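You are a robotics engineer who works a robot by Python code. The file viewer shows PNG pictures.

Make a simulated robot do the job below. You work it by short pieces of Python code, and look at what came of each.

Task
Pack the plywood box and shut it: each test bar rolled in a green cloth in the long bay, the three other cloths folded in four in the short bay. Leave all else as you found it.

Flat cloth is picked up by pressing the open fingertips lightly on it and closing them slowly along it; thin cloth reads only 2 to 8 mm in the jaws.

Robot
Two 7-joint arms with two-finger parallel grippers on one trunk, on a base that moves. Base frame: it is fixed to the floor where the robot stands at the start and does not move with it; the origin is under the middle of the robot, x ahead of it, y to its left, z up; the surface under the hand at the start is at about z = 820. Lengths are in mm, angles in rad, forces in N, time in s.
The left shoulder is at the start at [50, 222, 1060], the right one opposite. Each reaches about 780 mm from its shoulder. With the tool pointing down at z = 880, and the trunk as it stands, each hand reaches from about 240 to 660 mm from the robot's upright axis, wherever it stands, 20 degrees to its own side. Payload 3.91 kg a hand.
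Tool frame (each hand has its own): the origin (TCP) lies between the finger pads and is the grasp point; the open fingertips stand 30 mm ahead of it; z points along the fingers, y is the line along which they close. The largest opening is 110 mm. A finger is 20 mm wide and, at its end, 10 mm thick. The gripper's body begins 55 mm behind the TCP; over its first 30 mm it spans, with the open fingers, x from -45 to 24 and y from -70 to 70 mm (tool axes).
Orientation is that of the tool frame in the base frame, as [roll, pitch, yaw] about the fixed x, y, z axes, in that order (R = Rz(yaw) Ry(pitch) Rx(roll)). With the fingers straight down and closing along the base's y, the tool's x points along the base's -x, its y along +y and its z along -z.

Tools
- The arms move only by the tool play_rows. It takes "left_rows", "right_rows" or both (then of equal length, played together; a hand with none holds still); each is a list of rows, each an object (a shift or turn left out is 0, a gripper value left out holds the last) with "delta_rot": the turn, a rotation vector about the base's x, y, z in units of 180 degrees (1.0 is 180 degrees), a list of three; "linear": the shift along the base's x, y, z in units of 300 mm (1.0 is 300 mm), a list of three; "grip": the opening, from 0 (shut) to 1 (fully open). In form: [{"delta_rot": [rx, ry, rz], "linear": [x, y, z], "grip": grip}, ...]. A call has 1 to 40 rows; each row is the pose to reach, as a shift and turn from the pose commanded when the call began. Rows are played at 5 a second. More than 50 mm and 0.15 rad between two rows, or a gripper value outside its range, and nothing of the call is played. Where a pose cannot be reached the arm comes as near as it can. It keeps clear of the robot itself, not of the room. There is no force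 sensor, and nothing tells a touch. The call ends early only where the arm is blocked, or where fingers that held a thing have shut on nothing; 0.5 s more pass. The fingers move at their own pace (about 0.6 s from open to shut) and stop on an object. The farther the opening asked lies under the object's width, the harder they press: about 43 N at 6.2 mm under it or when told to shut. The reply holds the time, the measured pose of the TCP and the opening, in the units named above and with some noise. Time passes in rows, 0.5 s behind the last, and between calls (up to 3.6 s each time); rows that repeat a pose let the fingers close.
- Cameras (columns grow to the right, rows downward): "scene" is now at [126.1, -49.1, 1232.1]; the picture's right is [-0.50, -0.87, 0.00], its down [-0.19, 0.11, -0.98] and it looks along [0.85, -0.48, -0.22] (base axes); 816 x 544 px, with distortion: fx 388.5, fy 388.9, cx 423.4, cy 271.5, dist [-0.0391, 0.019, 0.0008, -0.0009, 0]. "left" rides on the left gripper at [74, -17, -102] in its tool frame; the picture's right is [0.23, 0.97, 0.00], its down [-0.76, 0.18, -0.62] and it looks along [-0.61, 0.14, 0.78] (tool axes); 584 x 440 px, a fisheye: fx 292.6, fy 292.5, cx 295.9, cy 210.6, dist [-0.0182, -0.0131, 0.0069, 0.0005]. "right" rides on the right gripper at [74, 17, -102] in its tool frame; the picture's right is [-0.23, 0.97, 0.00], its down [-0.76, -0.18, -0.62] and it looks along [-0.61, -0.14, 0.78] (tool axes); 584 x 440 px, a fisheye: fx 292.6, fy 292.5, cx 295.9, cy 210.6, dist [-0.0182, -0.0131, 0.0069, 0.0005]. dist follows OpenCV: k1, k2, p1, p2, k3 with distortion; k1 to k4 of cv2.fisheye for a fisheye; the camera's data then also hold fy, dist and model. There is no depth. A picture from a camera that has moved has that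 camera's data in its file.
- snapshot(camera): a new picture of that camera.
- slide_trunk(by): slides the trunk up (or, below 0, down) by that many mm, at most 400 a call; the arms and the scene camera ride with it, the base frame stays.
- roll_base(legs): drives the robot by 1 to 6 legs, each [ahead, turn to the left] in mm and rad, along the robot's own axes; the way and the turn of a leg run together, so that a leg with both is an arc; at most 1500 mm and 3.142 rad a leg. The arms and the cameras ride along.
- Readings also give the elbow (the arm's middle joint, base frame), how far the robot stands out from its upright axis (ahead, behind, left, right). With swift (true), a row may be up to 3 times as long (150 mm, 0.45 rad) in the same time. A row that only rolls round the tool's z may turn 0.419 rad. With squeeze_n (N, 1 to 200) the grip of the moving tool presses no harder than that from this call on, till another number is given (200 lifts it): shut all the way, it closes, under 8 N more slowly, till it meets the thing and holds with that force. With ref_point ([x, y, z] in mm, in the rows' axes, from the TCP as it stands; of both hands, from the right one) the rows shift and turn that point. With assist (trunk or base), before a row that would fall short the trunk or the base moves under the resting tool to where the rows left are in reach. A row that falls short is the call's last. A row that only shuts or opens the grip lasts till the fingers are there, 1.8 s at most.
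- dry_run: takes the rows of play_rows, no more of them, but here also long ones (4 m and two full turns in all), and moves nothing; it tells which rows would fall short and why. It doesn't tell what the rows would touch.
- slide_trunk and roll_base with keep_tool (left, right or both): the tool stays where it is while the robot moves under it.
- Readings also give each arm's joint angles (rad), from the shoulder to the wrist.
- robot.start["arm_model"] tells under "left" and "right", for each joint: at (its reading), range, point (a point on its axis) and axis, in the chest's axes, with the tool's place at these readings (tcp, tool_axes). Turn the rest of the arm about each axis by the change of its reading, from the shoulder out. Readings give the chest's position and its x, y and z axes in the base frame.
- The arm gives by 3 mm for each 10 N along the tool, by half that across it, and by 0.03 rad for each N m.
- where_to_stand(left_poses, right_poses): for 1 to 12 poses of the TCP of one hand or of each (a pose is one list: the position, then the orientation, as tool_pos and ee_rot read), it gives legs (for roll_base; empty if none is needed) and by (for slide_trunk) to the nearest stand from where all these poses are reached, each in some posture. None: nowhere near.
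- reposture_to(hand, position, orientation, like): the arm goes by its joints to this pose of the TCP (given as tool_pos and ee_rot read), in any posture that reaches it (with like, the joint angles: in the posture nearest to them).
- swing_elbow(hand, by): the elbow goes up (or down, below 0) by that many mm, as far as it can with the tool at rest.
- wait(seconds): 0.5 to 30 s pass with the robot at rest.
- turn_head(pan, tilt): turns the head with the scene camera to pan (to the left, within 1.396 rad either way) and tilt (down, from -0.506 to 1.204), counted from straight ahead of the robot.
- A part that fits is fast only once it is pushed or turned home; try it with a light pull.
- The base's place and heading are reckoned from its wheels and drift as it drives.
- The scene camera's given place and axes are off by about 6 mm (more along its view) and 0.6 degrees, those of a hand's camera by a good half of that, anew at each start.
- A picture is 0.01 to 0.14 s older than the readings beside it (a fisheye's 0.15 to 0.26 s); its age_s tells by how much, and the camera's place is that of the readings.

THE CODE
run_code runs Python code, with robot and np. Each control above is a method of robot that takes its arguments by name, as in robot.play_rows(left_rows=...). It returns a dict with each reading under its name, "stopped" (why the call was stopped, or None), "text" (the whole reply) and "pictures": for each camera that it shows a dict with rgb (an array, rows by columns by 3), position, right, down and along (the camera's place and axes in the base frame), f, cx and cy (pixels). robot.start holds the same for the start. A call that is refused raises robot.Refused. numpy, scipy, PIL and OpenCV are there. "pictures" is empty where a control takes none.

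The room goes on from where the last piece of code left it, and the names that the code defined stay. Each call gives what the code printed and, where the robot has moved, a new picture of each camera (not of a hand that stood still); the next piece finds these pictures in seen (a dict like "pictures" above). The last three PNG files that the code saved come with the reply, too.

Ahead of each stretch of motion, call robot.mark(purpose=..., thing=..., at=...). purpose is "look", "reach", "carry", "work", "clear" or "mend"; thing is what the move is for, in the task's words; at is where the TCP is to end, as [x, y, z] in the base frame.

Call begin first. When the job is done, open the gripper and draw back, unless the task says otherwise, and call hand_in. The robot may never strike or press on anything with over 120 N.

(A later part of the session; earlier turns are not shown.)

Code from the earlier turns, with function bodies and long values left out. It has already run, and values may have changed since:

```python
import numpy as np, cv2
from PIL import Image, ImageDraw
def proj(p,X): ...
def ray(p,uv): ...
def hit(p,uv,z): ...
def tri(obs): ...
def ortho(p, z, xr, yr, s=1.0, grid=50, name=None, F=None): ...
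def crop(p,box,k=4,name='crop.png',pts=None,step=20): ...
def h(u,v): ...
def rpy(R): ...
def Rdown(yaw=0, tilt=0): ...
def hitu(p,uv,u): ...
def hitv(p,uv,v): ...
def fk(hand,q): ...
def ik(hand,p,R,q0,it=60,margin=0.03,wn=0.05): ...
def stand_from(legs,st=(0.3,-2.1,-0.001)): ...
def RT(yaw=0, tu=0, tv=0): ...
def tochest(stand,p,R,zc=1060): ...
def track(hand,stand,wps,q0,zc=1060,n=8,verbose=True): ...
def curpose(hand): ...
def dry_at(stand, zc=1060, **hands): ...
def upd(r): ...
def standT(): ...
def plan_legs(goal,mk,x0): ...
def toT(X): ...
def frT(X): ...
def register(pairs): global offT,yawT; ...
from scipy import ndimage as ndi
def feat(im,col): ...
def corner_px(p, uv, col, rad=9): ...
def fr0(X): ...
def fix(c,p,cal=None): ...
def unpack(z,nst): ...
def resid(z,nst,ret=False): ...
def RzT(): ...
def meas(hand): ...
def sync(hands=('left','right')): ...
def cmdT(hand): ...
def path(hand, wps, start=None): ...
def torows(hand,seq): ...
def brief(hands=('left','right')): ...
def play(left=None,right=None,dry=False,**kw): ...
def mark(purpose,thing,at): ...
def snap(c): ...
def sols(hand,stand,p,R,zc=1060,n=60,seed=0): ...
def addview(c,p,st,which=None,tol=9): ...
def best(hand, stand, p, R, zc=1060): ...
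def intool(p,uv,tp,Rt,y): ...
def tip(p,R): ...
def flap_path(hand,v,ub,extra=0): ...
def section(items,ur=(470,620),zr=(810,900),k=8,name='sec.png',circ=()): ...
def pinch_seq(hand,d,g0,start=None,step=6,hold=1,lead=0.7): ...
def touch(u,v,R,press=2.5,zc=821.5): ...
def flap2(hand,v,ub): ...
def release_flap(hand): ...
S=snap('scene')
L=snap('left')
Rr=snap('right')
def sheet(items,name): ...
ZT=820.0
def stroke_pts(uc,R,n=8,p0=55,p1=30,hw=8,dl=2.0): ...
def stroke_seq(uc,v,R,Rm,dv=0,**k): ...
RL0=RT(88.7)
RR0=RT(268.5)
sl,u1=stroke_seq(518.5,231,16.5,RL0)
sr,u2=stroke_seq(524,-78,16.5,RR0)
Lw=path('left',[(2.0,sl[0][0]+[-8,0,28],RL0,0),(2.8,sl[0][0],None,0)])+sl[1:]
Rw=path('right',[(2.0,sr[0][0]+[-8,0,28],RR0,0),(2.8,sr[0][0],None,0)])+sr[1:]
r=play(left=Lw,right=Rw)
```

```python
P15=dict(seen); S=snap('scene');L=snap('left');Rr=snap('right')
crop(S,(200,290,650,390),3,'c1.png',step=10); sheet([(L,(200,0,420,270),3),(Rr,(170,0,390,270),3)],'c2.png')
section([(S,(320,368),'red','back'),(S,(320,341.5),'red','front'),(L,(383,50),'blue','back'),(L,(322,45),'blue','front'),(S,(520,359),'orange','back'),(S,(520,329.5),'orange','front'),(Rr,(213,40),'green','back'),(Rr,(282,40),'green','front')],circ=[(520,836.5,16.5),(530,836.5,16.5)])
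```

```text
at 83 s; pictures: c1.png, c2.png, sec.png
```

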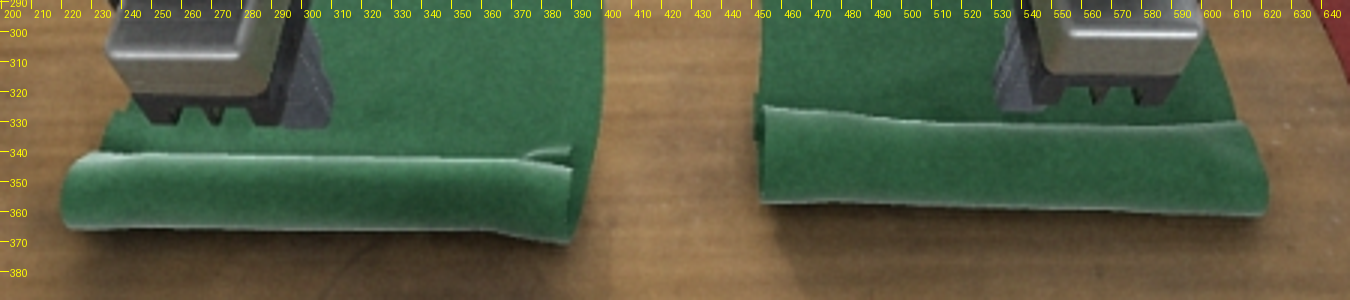

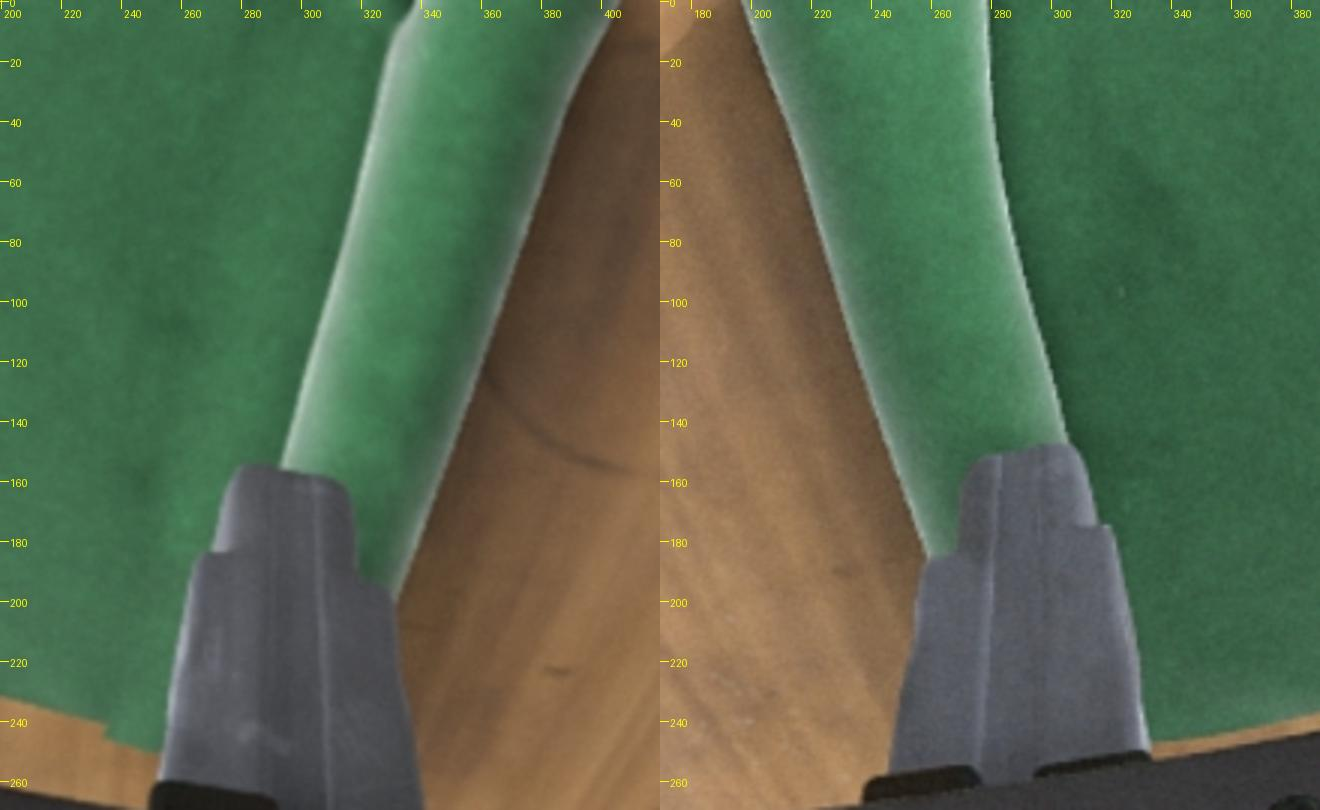

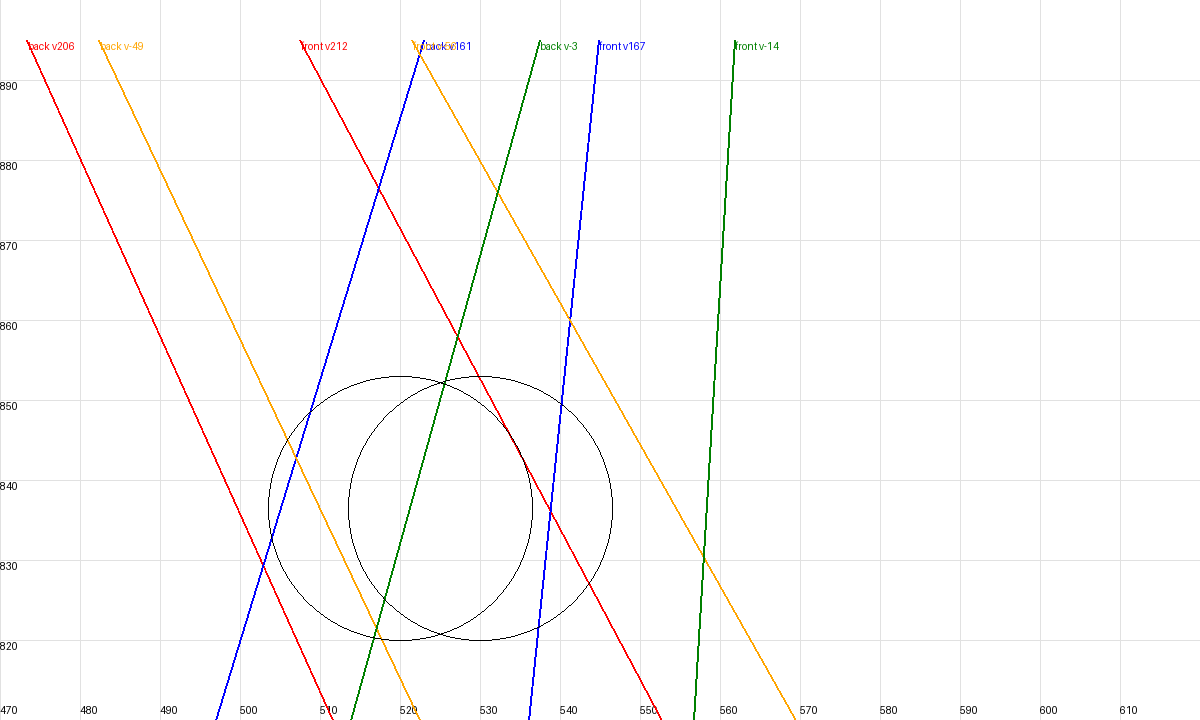

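```python
sl,u1=stroke_seq(521,231,16.5,RL0,dl=5); sr,u2=stroke_seq(535,-78,16.5,RR0,dl=5)
Lw=path('left',[(0.6,sl[0][0]+[-6,0,16],None,0),(1.0,sl[0][0]+[-2,0,0],None,0)])+sl[1:-1]
Rw=path('right',[(0.6,sr[0][0]+[-6,0,16],None,0),(1.0,sr[0][0]+[-2,0,0],None,0)])+sr[1:-1]
mark('work','test bars rolled in green cloths',Lw[-1][0])
r=play(left=Lw,right=Rw); print(u1,u2)
```

```text
!! None {"left joints allow a turn about the tool's z of": [2.618, -3.316], "right joints allow a turn about the tool's z of": [3.316, -2.618]}
left T [575.6 230.  882.5] off [ 0.4 -1.   6. ] rot 0.006 open 0.0 q [1.583, 0.674, -2.023, 1.857, -1.698, 1.14, -0.37] elbow [ 466.8  468.4 1194. ]
right T [589.8 -78.3 881.8] off [ 0.6 -0.3  5.3] rot 0.009 open 0.0 q [1.613, 0.62, -2.059, 1.778, -1.644, 1.105, -0.387] elbow [ 466.1 -306.  1201. ]
t 86.5 chest z 1199.8 stand [162.4  75.6  -0.8]
561.4782427592205 575.4782427592205
at 86 s; pictures: scene, right, left
```

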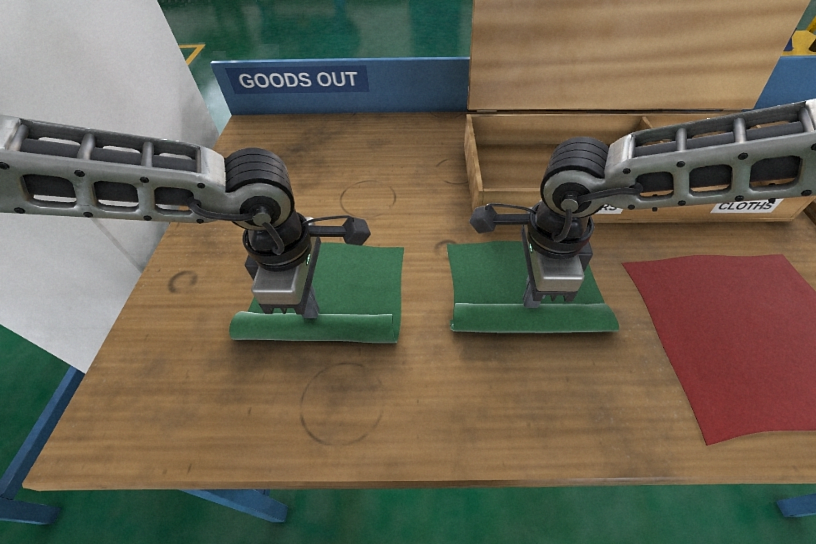

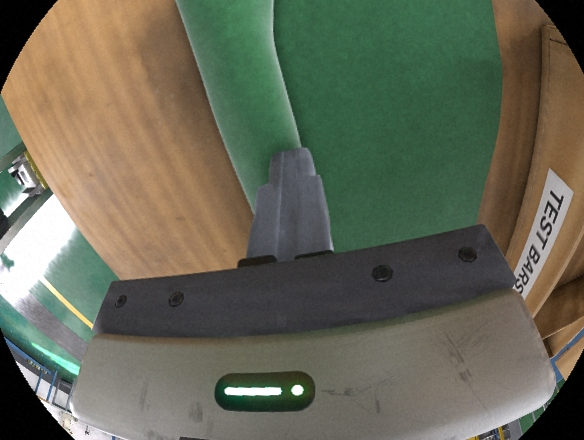

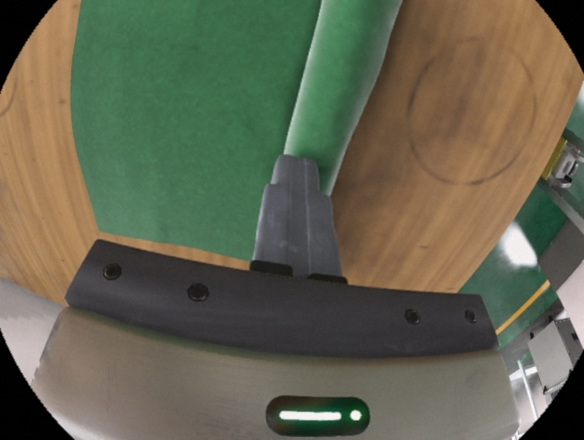

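```python
P16=dict(seen); S=snap('scene');L=snap('left');Rr=snap('right')
def enh(p,g=2.2):
    q=dict(p); f=p['rgb'].astype(float); q['rgb']=np.clip((f-[55,100,65])*g+[70,125,85],0,255).astype(np.uint8); return q
crop(enh(S),(210,270,640,360),3,'c1.png',step=10); sheet([(enh(L),(200,0,420,270),3),(enh(Rr),(150,0,370,270),3)],'c2.png')
def backedge(p,v,z=836,ur=(440,800)):
    us=np.arange(ur[0],ur[1],0.5); uv=proj(p,frT(np.c_[us,np.full_like(us,v),np.full_like(us,z)])).astype(np.float32)
    c=cv2.remap(p['rgb'],uv[None,:,0],uv[None,:,1],cv2.INTER_LINEAR)[0]; f,th=feat(c,'green'); m=ndi.minimum_filter1d((f>0.08).astype(int),9)
    return us[np.argmax(m)]-2 if m.any() else None
def rollpos():
    S=snap('scene');L=snap('left');Rr=snap('right')
    print('g1 scene',[backedge(S,v) for v in(300,265,230,195,160)],'left',[backedge(L,v) for v in(205,190,175,160)])
    print('g2 scene',[backedge(S,v) for v in(-10,-45,-80,-115,-150)],'right',[backedge(Rr,v) for v in(-10,-25,-40,-55)])
    return S,L,Rr
rollpos();
```

```text
g1 scene [np.float64(541.0), np.float64(539.0), np.float64(538.0), np.float64(538.0), np.float64(535.0)] left [np.float64(548.0), np.float64(546.5), np.float64(544.5), np.float64(544.5)]
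g2 scene [np.float64(549.0), np.float64(547.5), np.float64(548.0), np.float64(547.0), np.float64(547.5)] right [np.float64(557.0), np.float64(556.0), np.float64(555.0), np.float64(554.5)]
at 86 s; pictures: c1.png, c2.png
```

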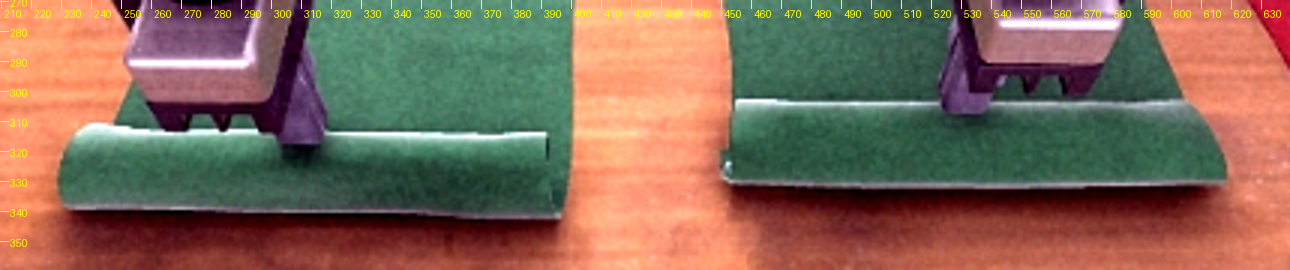

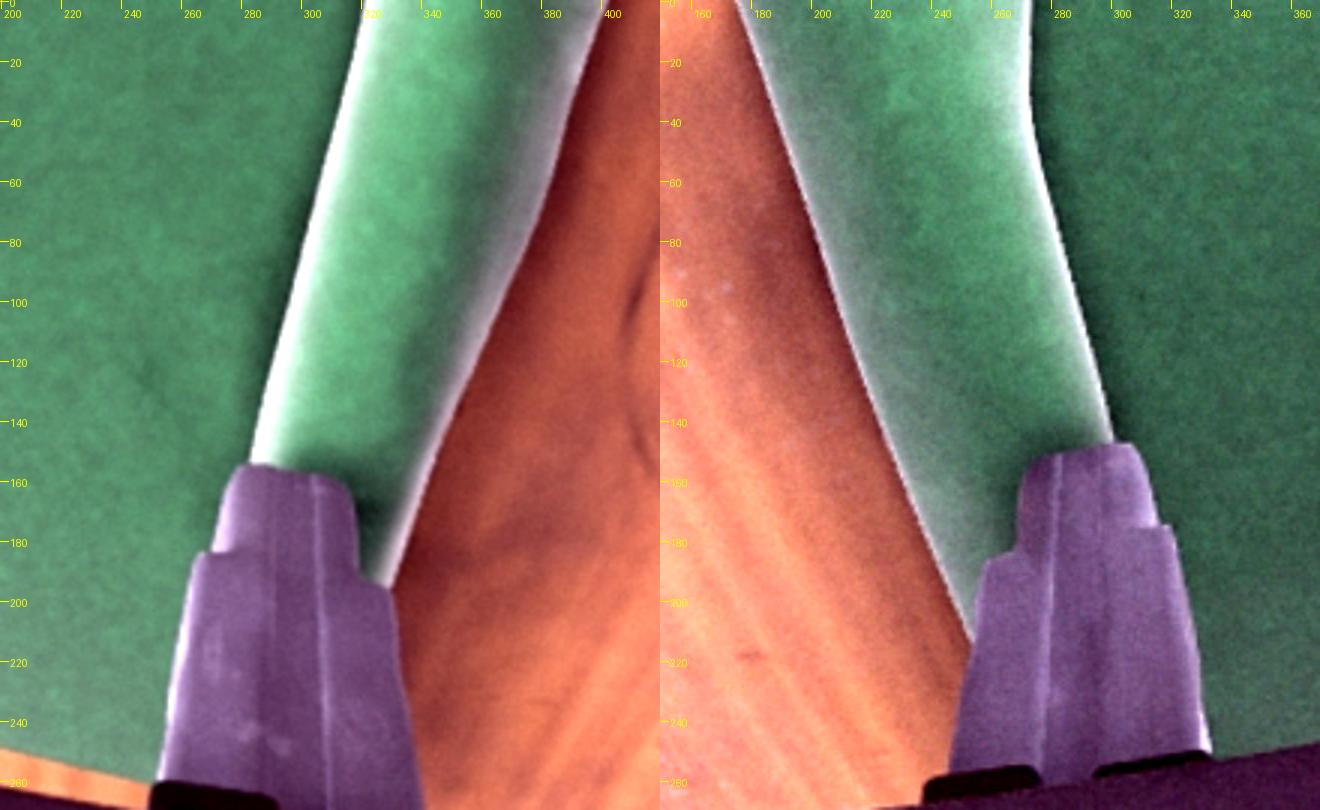

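```python
def back_seq(hand,s0):
    p,R=cmdT(hand); top=max(p[2]+17,s0[2]+21)
    return [(p+[0.5,0,8],R,0),(np.r_[p[0]-6,p[1],top],R,0),(np.r_[s0[0]+4,s0[1],top+1],R,0),(s0+[-6,0,16],R,0)]
sl,u1=stroke_seq(565,230,17,RL0,dl=4.5); sr,u2=stroke_seq(577,-79,17,RR0,dl=4.5)
mark('work','test bars rolled in green cloths',sl[-2][0])
r=play(left=back_seq('left',sl[0][0]),right=back_seq('right',sr[0][0]))
rollpos();
```

```text
!! None {"left joints allow a turn about the tool's z of": [2.618, -3.316], "right joints allow a turn about the tool's z of": [3.316, -2.618]}
left T [540.5 229.1 892. ] off [-0.2 -0.9  1.8] rot 0.004 open 0.0 q [1.602, 0.723, -2.03, 2.012, -1.749, 1.164, -0.258] elbow [ 458.   480.8 1198. ]
right T [552.7 -79.4 892.2] off [-0.  -0.4  2. ] rot 0.007 open 0.0 q [1.642, 0.682, -2.07, 1.95, -1.7, 1.126, -0.271] elbow [ 455.2 -321.6 1207. ]
t 87.8 chest z 1199.8 stand [162.4  75.6  -0.8]
g1 scene [np.float64(541.5), np.float64(539.0), np.float64(538.0), np.float64(537.5), np.float64(536.0)] left [np.float64(545.0), np.float64(544.0), np.float64(543.0), np.float64(542.5)]
g2 scene [np.float64(559.5), np.float64(558.5), np.float64(577.0), np.float64(557.0), None] right [np.float64(566.0), np.float64(565.0), np.float64(564.5), np.float64(564.0)]
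at 88 s; pictures: scene, right, left
```

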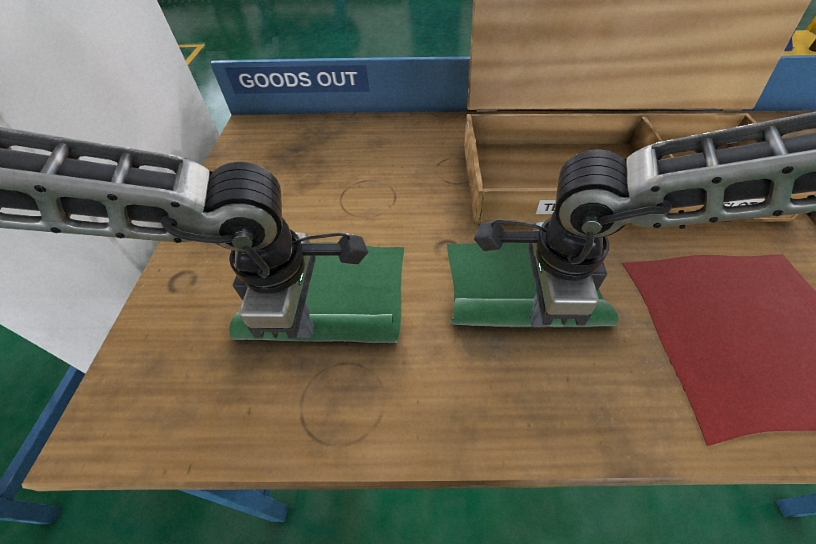

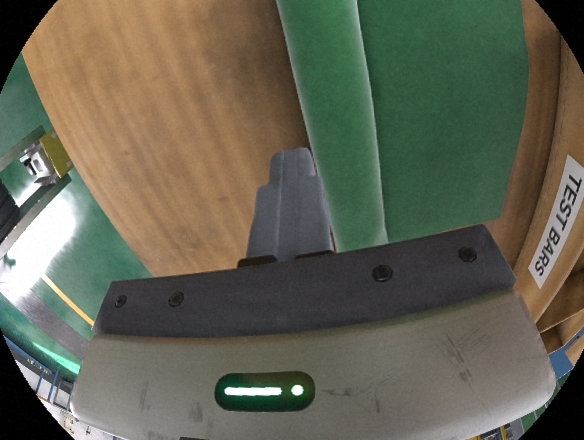

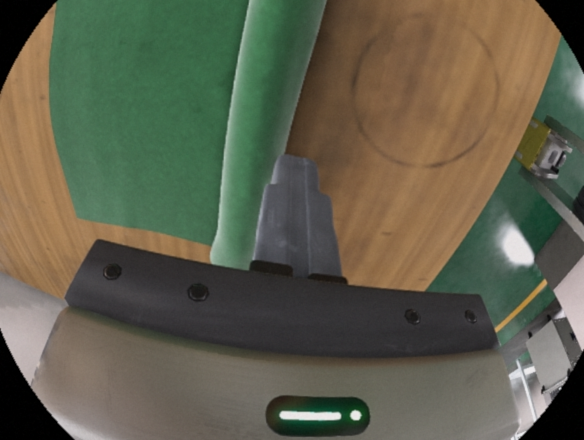

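```python
def back_from(p,R,s0):
    top=max(p[2]+17,s0[2]+21)
    return [(p+[0.5,0,8],R,0),(np.r_[p[0]-6,p[1],top],R,0),(np.r_[s0[0]+4,s0[1],top+1],R,0),(s0+[-6,0,16],R,0)]
def one_stroke(hand,uc,v,R,ret=True,**k):
    Rm=RL0 if hand=='left' else RR0
    s_,un=stroke_seq(uc,v,R,Rm,dl=4.5,**k); p=cmdT(hand)[0]
    W=[((p+s_[0][0])/2+[-2,0,0],Rm,0),(s_[0][0]+[-2,0,0],Rm,0)]+s_[1:-1]
    if ret:
        n0=stroke_seq(un+3,v-1,R+0.5,Rm,dl=4.5)[0][0][0]; W+=[W[-1]]+back_from(W[-1][0],Rm,n0)
    print(hand,'expect',round(un,1)); return W
Lw=one_stroke('left',563,230,17.2); Rw=one_stroke('right',586,-79,17.5)
mark('work','test bars rolled in green cloths',Lw[-1][0])
r=play(left=Lw,right=Rw); rollpos();
```

```text
left expect 604.5
right expect 628.0
!! None {"left joints allow a turn about the tool's z of": [2.618, -3.316], "right joints allow a turn about the tool's z of": [3.316, -2.443]}
left T [581.9 228.6 893.6] off [-0.8 -0.4  2.3] rot 0.004 open 0.0 q [1.599, 0.67, -2.002, 1.847, -1.67, 1.164, -0.389] elbow [ 467.   467.4 1199. ]
right T [605.5 -80.5 893.2] off [-0.4 -0.5  1.5] rot 0.007 open 0.0 q [1.621, 0.614, -2.032, 1.728, -1.604, 1.134, -0.443] elbow [ 467.9 -304.6 1204. ]
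t 91.2 chest z 1200.1 stand [162.4  75.6  -0.8]
g1 scene [np.float64(585.5), np.float64(584.5), np.float64(583.0), np.float64(582.5), np.float64(580.0)] left [np.float64(587.0), np.float64(586.5), np.float64(586.0), np.float64(586.0)]
g2 scene [np.float64(565.5), np.float64(564.5), np.float64(563.5), np.float64(563.5), np.float64(563.5)] right [np.float64(575.5), np.float64(575.0), np.float64(574.5), np.float64(574.0)]
at 91 s; pictures: scene, right, left
```

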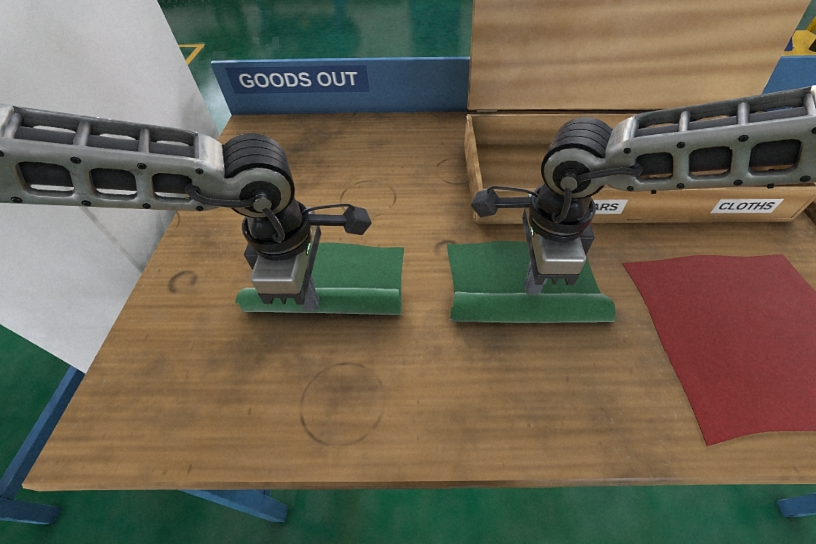

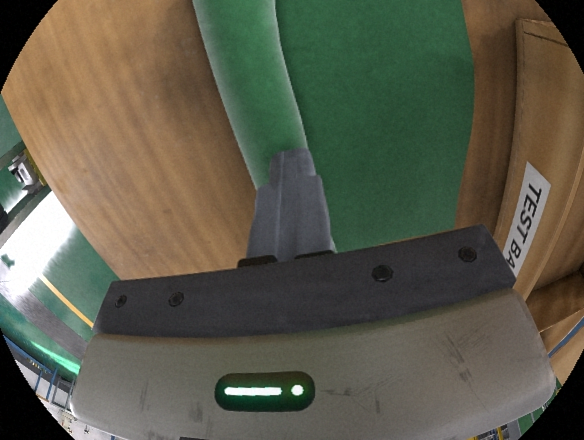

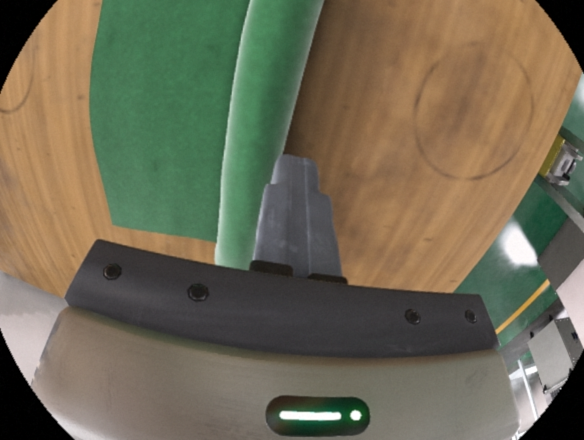

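```python
def one_stroke(hand,uc,v,R=16.8,dl=5.5,ret=True,**k):
    Rm=RL0 if hand=='left' else RR0
    s_,un=stroke_seq(uc,v,R,Rm,dl=dl,**k); p=cmdT(hand)[0]; W=[]
    if p[0]>s_[0][0][0]+5: p=s_[0][0]+[-6,0,18]; W.append((p,Rm,0))
    W+=[((p+s_[0][0])/2+[-2,0,0],Rm,0),(s_[0][0]+[-2,0,0],Rm,0)]+s_[1:-1]
    if ret:
        n0=stroke_seq(un+2,v-1,R,Rm,dl=dl)[0][0][0]; W+=[W[-1]]+back_from(W[-1][0]+[0,0,2],Rm,n0+[0,0,2])
    print(hand,'expect',round(un,1)); return W
Lw=one_stroke('left',606,229,ret=False); Rw=one_stroke('right',594,-79,ret=False)
mark('work','test bars rolled in green cloths',Lw[-1][0])
r=play(left=Lw,right=Rw); rollpos();
```

```text
left expect 646.9
right expect 634.9
!! None {"left joints allow a turn about the tool's z of": [2.269, -3.665], "right joints allow a turn about the tool's z of": [3.665, -2.269]}
left T [661.1 228.1 881.8] off [ 0.5 -0.9  5.2] rot 0.006 open 0.0 q [1.536, 0.527, -1.957, 1.454, -1.557, 1.164, -0.649] elbow [ 488.1  431.  1184. ]
right T [649.8 -79.1 881.7] off [ 1.2 -0.1  5.1] rot 0.009 open 0.0 q [1.571, 0.524, -2.009, 1.496, -1.541, 1.127, -0.59] elbow [ 480.1 -280.5 1192. ]
t 93.9 chest z 1200.6 stand [162.4  75.6  -0.8]
g1 scene [np.float64(624.5), np.float64(622.0), np.float64(622.0), np.float64(621.0), np.float64(622.5)] left [np.float64(627.5), np.float64(627.5), np.float64(627.0), np.float64(627.0)]
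g2 scene [np.float64(606.5), np.float64(606.0), np.float64(605.5), np.float64(605.5), np.float64(606.0)] right [np.float64(618.0), np.float64(617.0), np.float64(616.5), np.float64(616.0)]
at 94 s; pictures: scene, right, left
```

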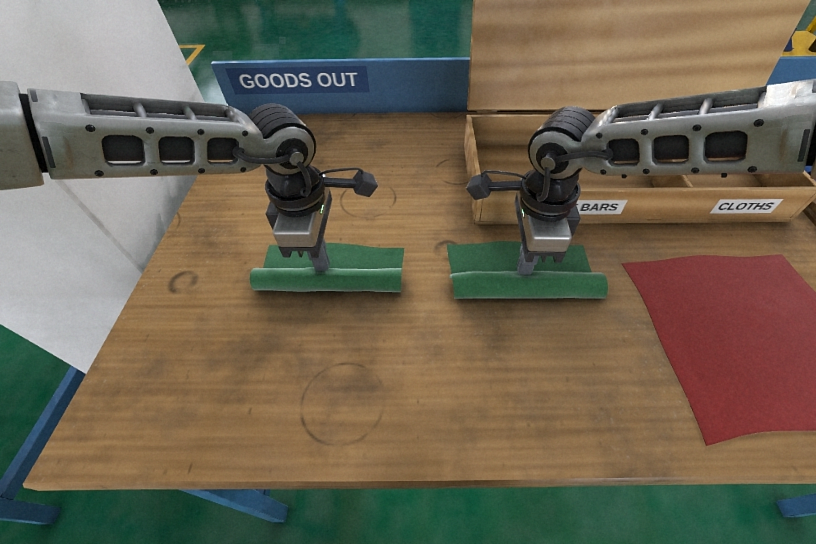

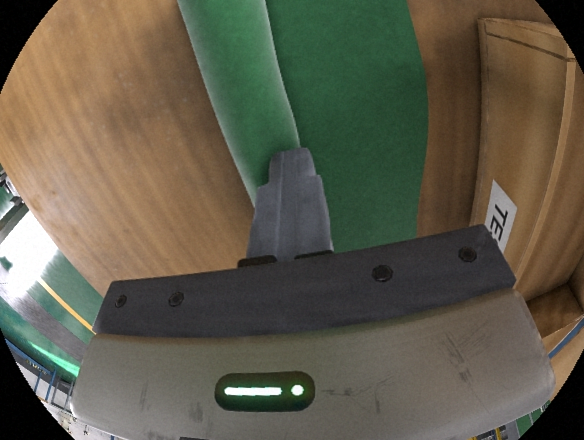

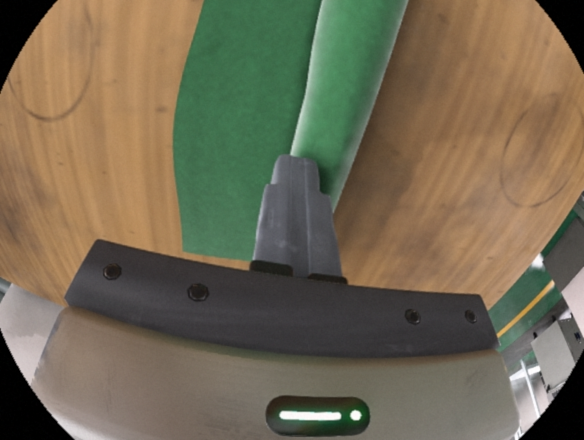

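```python
def ret_and_measure(u1,v1,u2,v2):
    a=stroke_seq(u1,v1,16.8,RL0,dl=5.5)[0][0][0]; b=stroke_seq(u2,v2,16.8,RR0,dl=5.5)[0][0][0]
    pl,pr=cmdT('left')[0],cmdT('right')[0]
    play(left=back_from(pl+[0,0,2],RL0,a+[0,0,2]),right=back_from(pr+[0,0,2],RR0,b+[0,0,2]))
    S,L,Rr=rollpos()
    return np.median([backedge(L,v) for v in(205,190,175)])+19.5,np.median([backedge(Rr,v) for v in(-10,-25,-40)])+19.5
mark('work','test bars rolled in green cloths',[700,228,880])
u1,u2=ret_and_measure(646,228,636,-80); print(u1,u2)
assert abs(u1-646)<14 and abs(u2-636)<14
r=play(left=one_stroke('left',u1,228,ret=False),right=one_stroke('right',u2,-80,ret=False)); rollpos();
```

```text
!! None {"left joints allow a turn about the tool's z of": [2.443, -3.491], "right joints allow a turn about the tool's z of": [3.491, -2.443]}
left T [622.1 227.4 893.1] off [-0.7 -0.6  1.8] rot 0.004 open 0.0 q [1.576, 0.607, -1.969, 1.665, -1.609, 1.175, -0.515] elbow [ 477.7  451.3 1194. ]
right T [612.6 -80.3 892.8] off [-0.2 -0.3  1.5] rot 0.007 open 0.0 q [1.614, 0.602, -2.023, 1.693, -1.593, 1.138, -0.466] elbow [ 469.2 -301.2 1203. ]
t 95.1 chest z 1200.6 stand [162.4  75.6  -0.8]
g1 scene [np.float64(605.5), np.float64(604.0), np.float64(604.0), np.float64(603.5), np.float64(601.5)] left [np.float64(611.0), np.float64(610.5), np.float64(610.0), np.float64(609.5)]
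g2 scene [np.float64(606.0), np.float64(605.5), np.float64(604.5), np.float64(604.5), np.float64(604.5)] right [np.float64(615.0), np.float64(614.5), np.float64(614.5), np.float64(614.0)]
630.0 634.0
Traceback (most recent call last):
  File "code51", line 9, in <module>
    assert abs(u1-646)<14 and abs(u2-636)<14
           ^^^^^^^^^^^^^^^^^^^^^^^^^^^^^^^^^
AssertionError
at 95 s; pictures: scene, right, left
```

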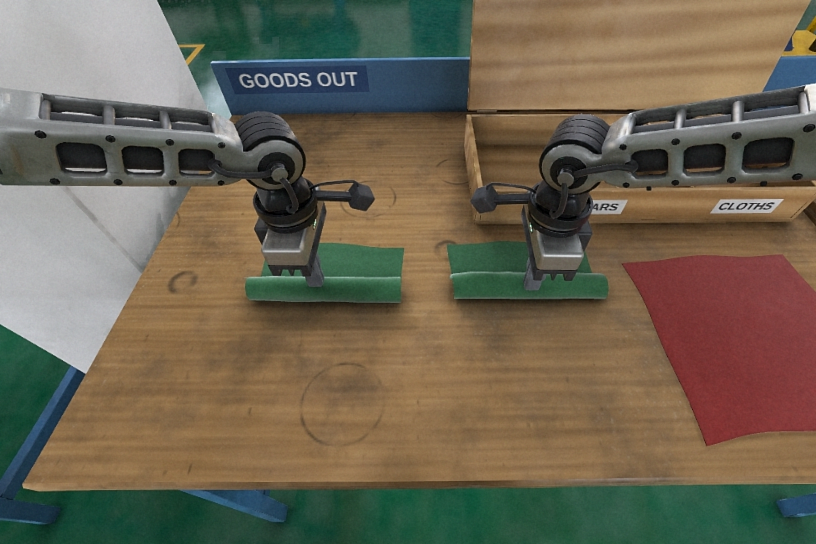

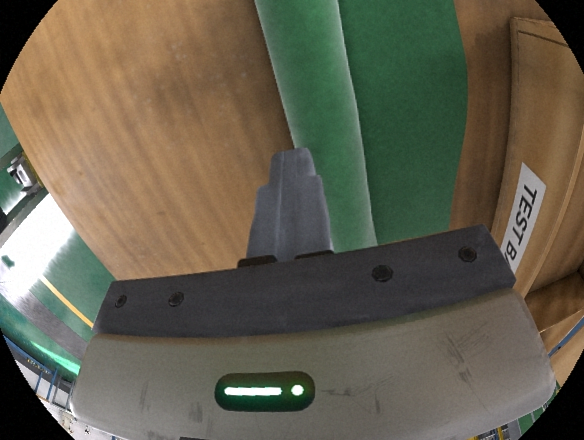

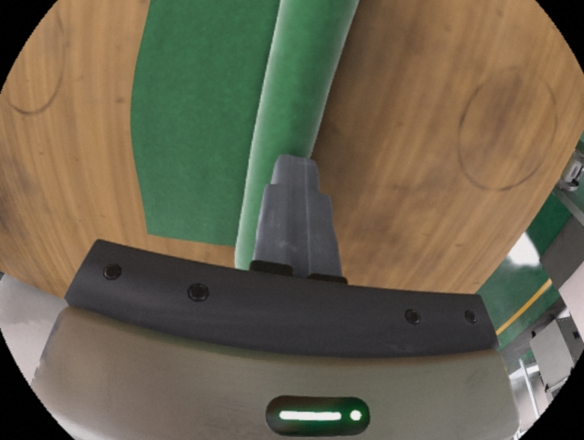

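```python
def meas_rolls():
    S,L,Rr=rollpos()
    return np.median([backedge(L,v) for v in(205,190,175)])+19.5,np.median([backedge(Rr,v) for v in(-10,-25,-40)])+19.5
def stroke2(hand,uc,v,R=16.8,dl=5.5,last_=False,**k):
    Rm=RL0 if hand=='left' else RR0
    s_,un=stroke_seq(uc,v,R,Rm,dl=dl,p1=18,**k); p=cmdT(hand)[0]; W=[]
    if p[0]>s_[0][0][0]+5: p=s_[0][0]+[-6,0,18]; W.append((p,Rm,0))
    W+=[((p+s_[0][0])/2+[-2,0,0],Rm,0),(s_[0][0]+[-2,0,0],Rm,0)]+s_[1:-1]
    e=W[-1][0]; W+=[(e+[4,0,4],Rm,0),(e+[7,0,11],Rm,0)]
    n0=stroke_seq(un+3,v-1,R,Rm,dl=dl)[0][0][0]
    if not last_: W+=[(e+[0,0,19],Rm,0),(np.r_[n0[0]+6,n0[1],e[2]+20],Rm,0),(n0+[-6,0,18],Rm,0)]
    print(hand,'expect',round(un+2,1)); return W
u1,u2=meas_rolls(); print(u1,u2)
r=play(left=stroke2('left',u1,228),right=stroke2('right',u2,-80)); print(meas_rolls())
```

```text
g1 scene [np.float64(605.5), np.float64(603.5), np.float64(604.0), np.float64(603.5), np.float64(601.5)] left [np.float64(611.0), np.float64(610.5), np.float64(610.0), np.float64(609.5)]
g2 scene [np.float64(606.0), np.float64(606.0), np.float64(604.5), np.float64(604.0), np.float64(605.0)] right [np.float64(615.5), np.float64(615.0), np.float64(614.5), np.float64(614.0)]
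630.0 634.5
left expect 669.4
right expect 673.9
!! None {"left joints allow a turn about the tool's z of": [2.269, -3.491], "right joints allow a turn about the tool's z of": [3.665, -2.269]}
left T [647.  226.7 892.9] off [-0.2 -0.3  1.6] rot 0.006 open 0.0 q [1.566, 0.562, -1.951, 1.546, -1.571, 1.183, -0.593] elbow [ 484.1  440.4 1191. ]
right T [651.  -81.4 892.7] off [-0.7 -0.4  1.4] rot 0.006 open 0.0 q [1.6, 0.534, -2.007, 1.51, -1.52, 1.148, -0.597] elbow [ 479.7 -283.6 1199. ]
t 98.6 chest z 1199.5 stand [162.4  75.6  -0.8]
g1 scene [np.float64(640.0), np.float64(639.5), np.float64(640.0), np.float64(638.5), np.float64(637.0)] left [np.float64(646.0), np.float64(646.0), np.float64(645.5), np.float64(645.0)]
g2 scene [np.float64(641.0), np.float64(639.5), np.float64(640.0), np.float64(638.5), np.float64(639.5)] right [np.float64(652.0), np.float64(652.0), np.float64(652.0), np.float64(651.5)]
(np.float64(665.5), np.float64(671.5))
at 99 s; pictures: scene, right, left
```

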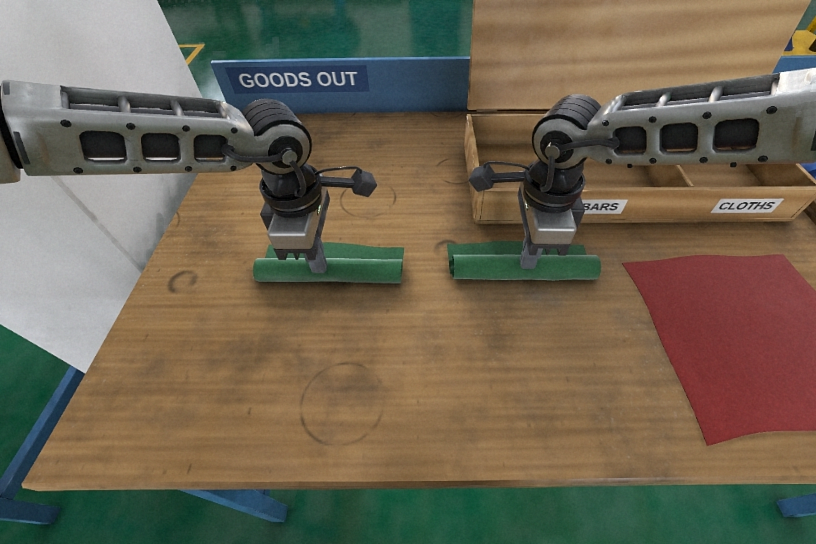

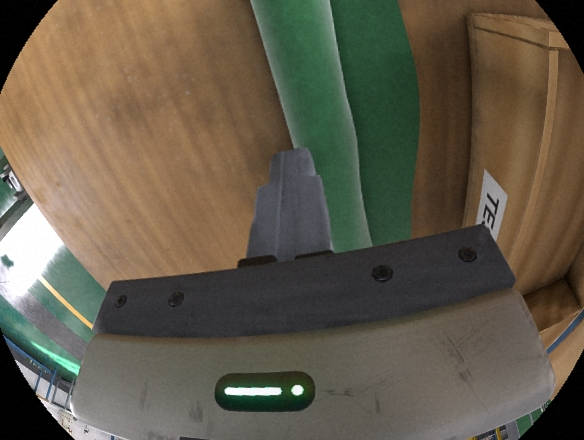

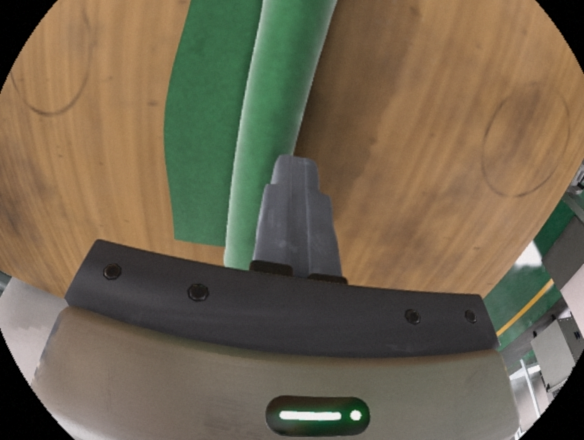

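```python
u1,u2=665.5,671.5
mark('work','test bars rolled in green cloths',[720,227,880])
r=play(left=stroke2('left',u1,227,R=17.2),right=stroke2('right',u2,-81,R=17.2)); print(meas_rolls())
```

```text
left expect 705.4
right expect 711.4
!! None {"left joints allow a turn about the tool's z of": [2.269, -3.665], "right joints allow a turn about the tool's z of": [3.84, -2.269]}
left T [681.9 225.9 894.1] off [-0.9 -0.1  2.2] rot 0.006 open 0.0 q [1.55, 0.487, -1.939, 1.361, -1.51, 1.194, -0.714] elbow [ 493.6  419.9 1188. ]
right T [688.2 -82.6 893.6] off [-0.6 -0.6  1.7] rot 0.007 open 0.0 q [1.559, 0.463, -1.96, 1.306, -1.478, 1.183, -0.728] elbow [ 488.9 -264.3 1189. ]
t 102.1 chest z 1200.5 stand [162.4  75.6  -0.8]
g1 scene [np.float64(669.0), np.float64(668.5), np.float64(667.5), np.float64(666.5), np.float64(666.0)] left [np.float64(674.0), np.float64(673.5), np.float64(672.5), np.float64(672.0)]
g2 scene [np.float64(672.5), np.float64(673.5), np.float64(673.0), np.float64(671.5), np.float64(672.5)] right [np.float64(685.5), np.float64(685.0), np.float64(684.0), np.float64(683.5)]
(np.float64(693.0), np.float64(704.5))
at 102 s; pictures: scene, right, left
```

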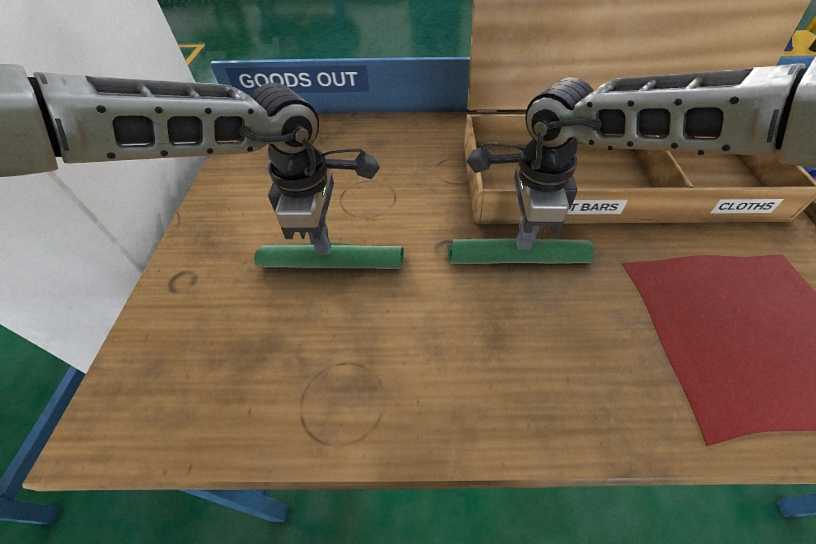

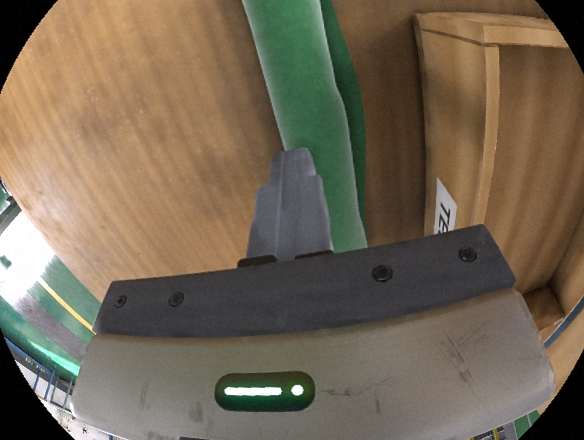

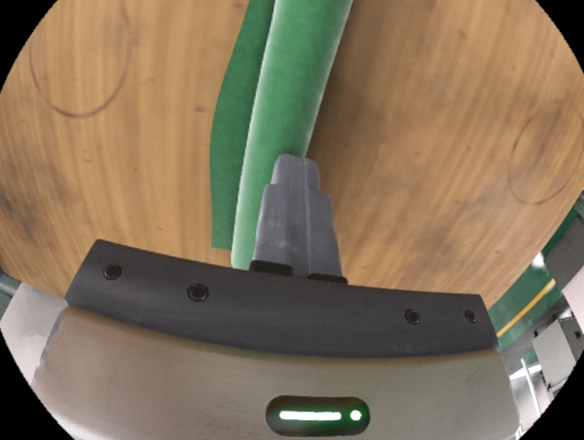

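```python
u1,u2=693,704.5
Lw=stroke2('left',u1,226,R=17.5,last_=True,hw=9); Rw=stroke2('right',u2,-82,R=17.5,last_=True,hw=5.5)
RLg=RT(88.7,14); RRg=RT(268.5,14)
Lw+=path('left',[(1.0,tip([716,226,876],RLg),RLg,None)],start=Lw[-1][:2]); Rw+=path('right',[(1.0,tip([716,-82,876],RRg),RRg,None)],start=Rw[-1][:2])
for W in (Lw,Rw):
    for i,g in zip(range(-4,0),(14,28,42,58)): W[i]=(W[i][0],W[i][1],g)
mark('work','test bars rolled in green cloths',Lw[-1][0])
r=play(left=Lw,right=Rw); print(meas_rolls())
```

```text
left expect 735.3
right expect 739.8
!! None {"left joints allow a turn about the tool's z of": [2.443, -3.665], "right joints allow a turn about the tool's z of": [3.491, -2.443]}
left T [707.7 225.  906.6] off [-1.  -1.   1.5] rot 0.006 open 57.7 q [1.59, 0.524, -1.974, 1.477, -1.749, 1.047, -0.539] elbow [ 489.3  430.3 1199. ]
right T [708.4 -81.8 906.7] off [-0.3  0.2  1.6] rot 0.002 open 58.2 q [1.625, 0.504, -2.033, 1.45, -1.688, 1.004, -0.536] elbow [ 483.2 -275.7 1208. ]
t 106.0 chest z 1202.2 stand [162.4  75.6  -0.8]
g1 scene [np.float64(714.0), np.float64(711.5), np.float64(713.0), np.float64(709.0), np.float64(709.0)] left [np.float64(720.0), np.float64(719.5), np.float64(718.5), np.float64(717.5)]
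g2 scene [np.float64(726.0), np.float64(725.5), np.float64(724.0), None, np.float64(725.5)] right [np.float64(736.0), np.float64(734.5), np.float64(735.0), np.float64(734.5)]
(np.float64(739.0), np.float64(754.5))
at 106 s; pictures: scene, right, left
```

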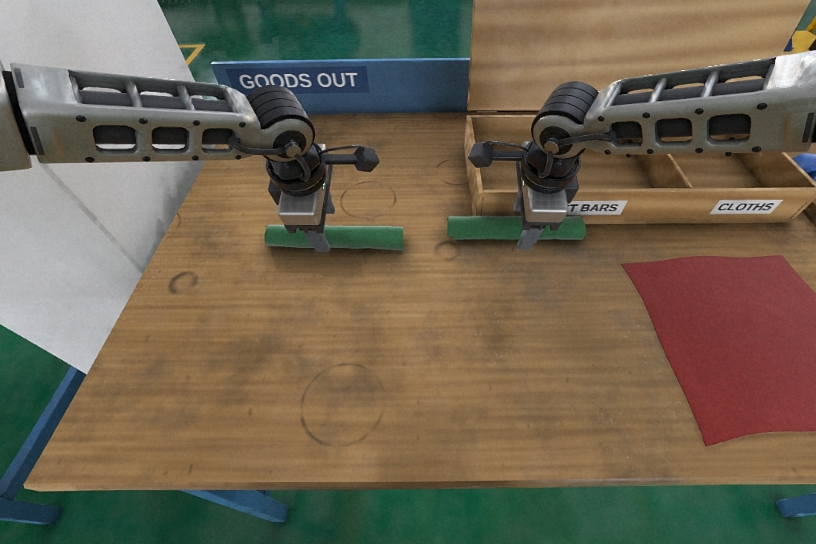

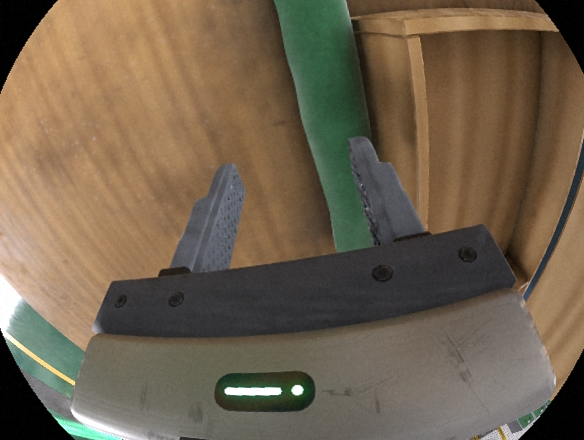

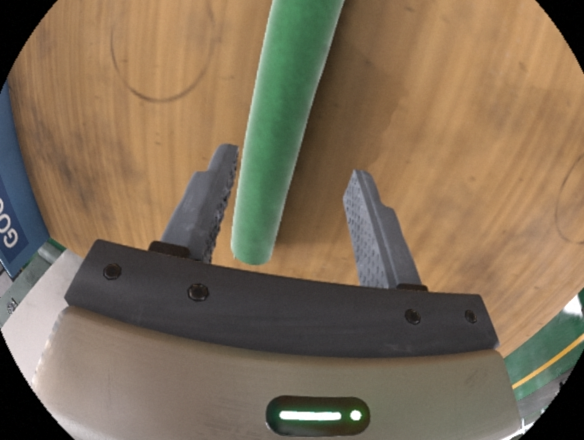

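```python
P17=dict(seen); S=snap('scene');L=snap('left');Rr=snap('right')
sheet([(L,(200,0,380,290),3),(Rr,(250,0,450,290),3)],'c2.png'); crop(S,(250,100,816,270),2,'c1.png')
def line(p,pts_,z): return [np.round(toT(hit(p,np.array(q,float),z))[:2],1).tolist() for q in pts_]
print('left roll back',line(L,[(335,30),(305,130),(280,230)],838),'front',line(L,[(267,30),(246,130),(232,230)],838),'end',line(L,[(251,264)],850))
print('right roll back',line(Rr,[(282,30),(304,130),(333,230)],838),'front',line(Rr,[(353,30),(367,110)],838))
print('box foot',line(Rr,[(353,20),(368,110)],820),'top',line(Rr,[(405,35),(413,120),(418,200)],897))
print('scene box',line(S,[(474,222),(640,223.5),(790,221)],820),line(S,[(477,192),(690,187),(466,115),(640,114),(748,114)],897))
print('roll ends scene',line(S,[(266,236),(403,238),(447.5,227),(584,228)],838))
```

```text
left roll back [[715.8, 152.8], [718.5, 216.8], [719.2, 300.9]] front [[753.6, 161.2], [756.2, 227.8], [758.5, 318.1]] end [[734.9, 336.9]]
right roll back [[736.0, -13.9], [732.3, -79.8], [734.8, -170.6]] front [[778.7, -23.8], [777.8, -79.4]]
box foot [[788.3, -18.4], [786.3, -87.1]] top [[777.5, -23.8], [776.3, -66.1], [778.0, -117.1]]
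scene box [[782.5, -17.2], [776.3, -316.6], [780.8, -595.9]] [[773.4, -14.0], [784.1, -370.7], [1008.2, -14.0], [1011.4, -368.1], [1011.3, -591.0]]
roll ends scene [[736.0, 339.6], [728.0, 107.7], [752.7, 32.4], [748.2, -201.2]]
at 106 s; pictures: c2.png, c1.png
```

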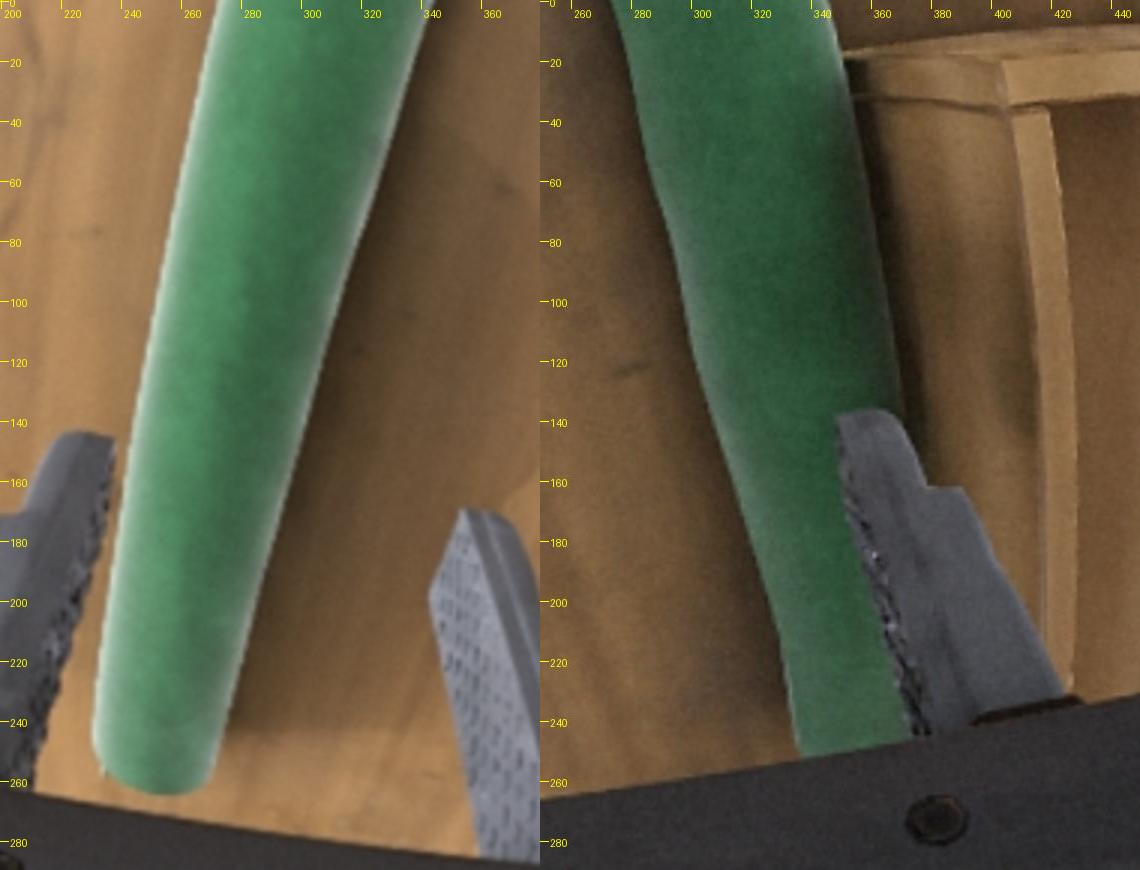

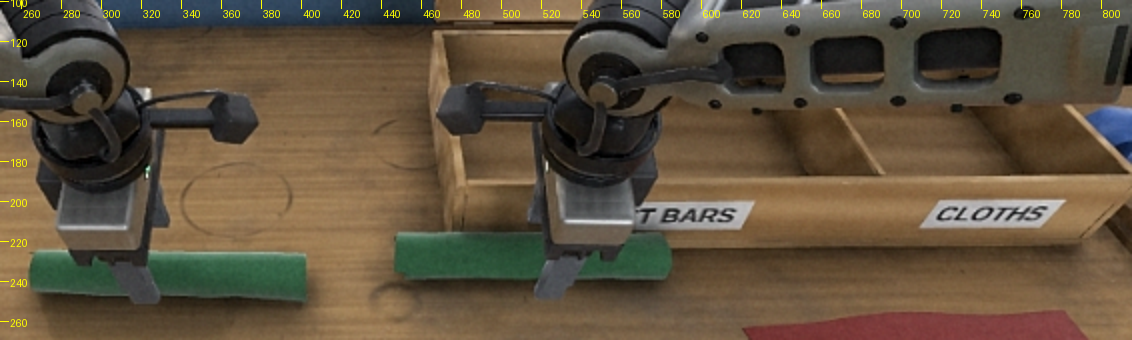

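```python
R_=17.2; Rp=R_-5.5; zc=ZT+R_; uc=757; t14=np.array([np.cos(np.radians(14)),np.sin(np.radians(14))])
a1=np.radians(39); a2=7/R_; a3=np.radians(31); tot=a1+a2+a3; E=[]
for k in range(8):
    s_=k/7; th=tot*(0.35*s_+0.65*(3*s_*s_-2*s_**3)); xc=uc-R_*th
    f=np.radians(25)-min(th,a1)-max(th-a1-a2,0); sl_=np.clip(th-a1,0,a2)*R_
    E.append(np.array([xc+Rp*np.sin(f),zc+Rp*np.cos(f)])-sl_*t14)
def e2tcp(e): return tip([e[0]-29*t14[0],-82,e[1]-29*t14[1]],RRg)
print(np.round(E,1).tolist())
Rw=path('right',[(0.6,e2tcp(E[0]+[1,16]),None,58),(1.0,e2tcp(E[0]+[1,0]),None,58)])+[(e2tcp(e),RRg,58) for e in E[1:]]
Rw+=[(e2tcp(E[-1]+[-4,5]),RRg,58),(e2tcp(E[-1]+[-2,16]),RRg,58),(e2tcp(E[-1]+[16,24]),RRg,58),(e2tcp(E[-1]+[36,25]),RRg,58)]
RLg=RT(88.5,5); gl=np.array([737,226,837])-RLg[:,2]*18
Lw=path('left',[(0.8,gl-RLg[:,2]*36,RLg,56),(1.6,gl,None,56,'stop'),(1.8,None,None,56),(2.4,None,None,22),(2.6,None,None,22)])
mark('mend','test bars rolled in green cloths',Rw[-1][0])
r=play(left=Lw,right=Rw)
Rr=snap('right'); print([backedge(Rr,v) for v in(-10,-25,-40,-55)])
```

```text
[[761.9, 847.8], [758.0, 848.4], [751.3, 848.9], [743.0, 848.6], [732.7, 847.4], [723.9, 846.2], [717.6, 844.9], [713.9, 843.8]]
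!! None {"left joints allow a turn about the tool's z of": [2.094, -3.84], "right joints allow a turn about the tool's z of": [3.491, -2.443]}
left T [735.3 225.5 856.5] off [-0.1 -0.5  1.6] rot 0.005 open 32.8 q [1.442, 0.36, -1.922, 1.056, -1.55, 1.098, -0.853] elbow [ 503.5  383.2 1157. ]
right T [714.6 -82.4 892.7] off [ 0.1 -0.4  1.8] rot 0.001 open 58.2 q [1.599, 0.482, -2.042, 1.4, -1.686, 0.976, -0.557] elbow [ 486. -270. 1200.]
t 109.6 chest z 1201.1 stand [162.4  75.6  -0.8]
[np.float64(713.0), np.float64(712.0), np.float64(711.5), np.float64(711.5)]
at 110 s; pictures: scene, right, left
```

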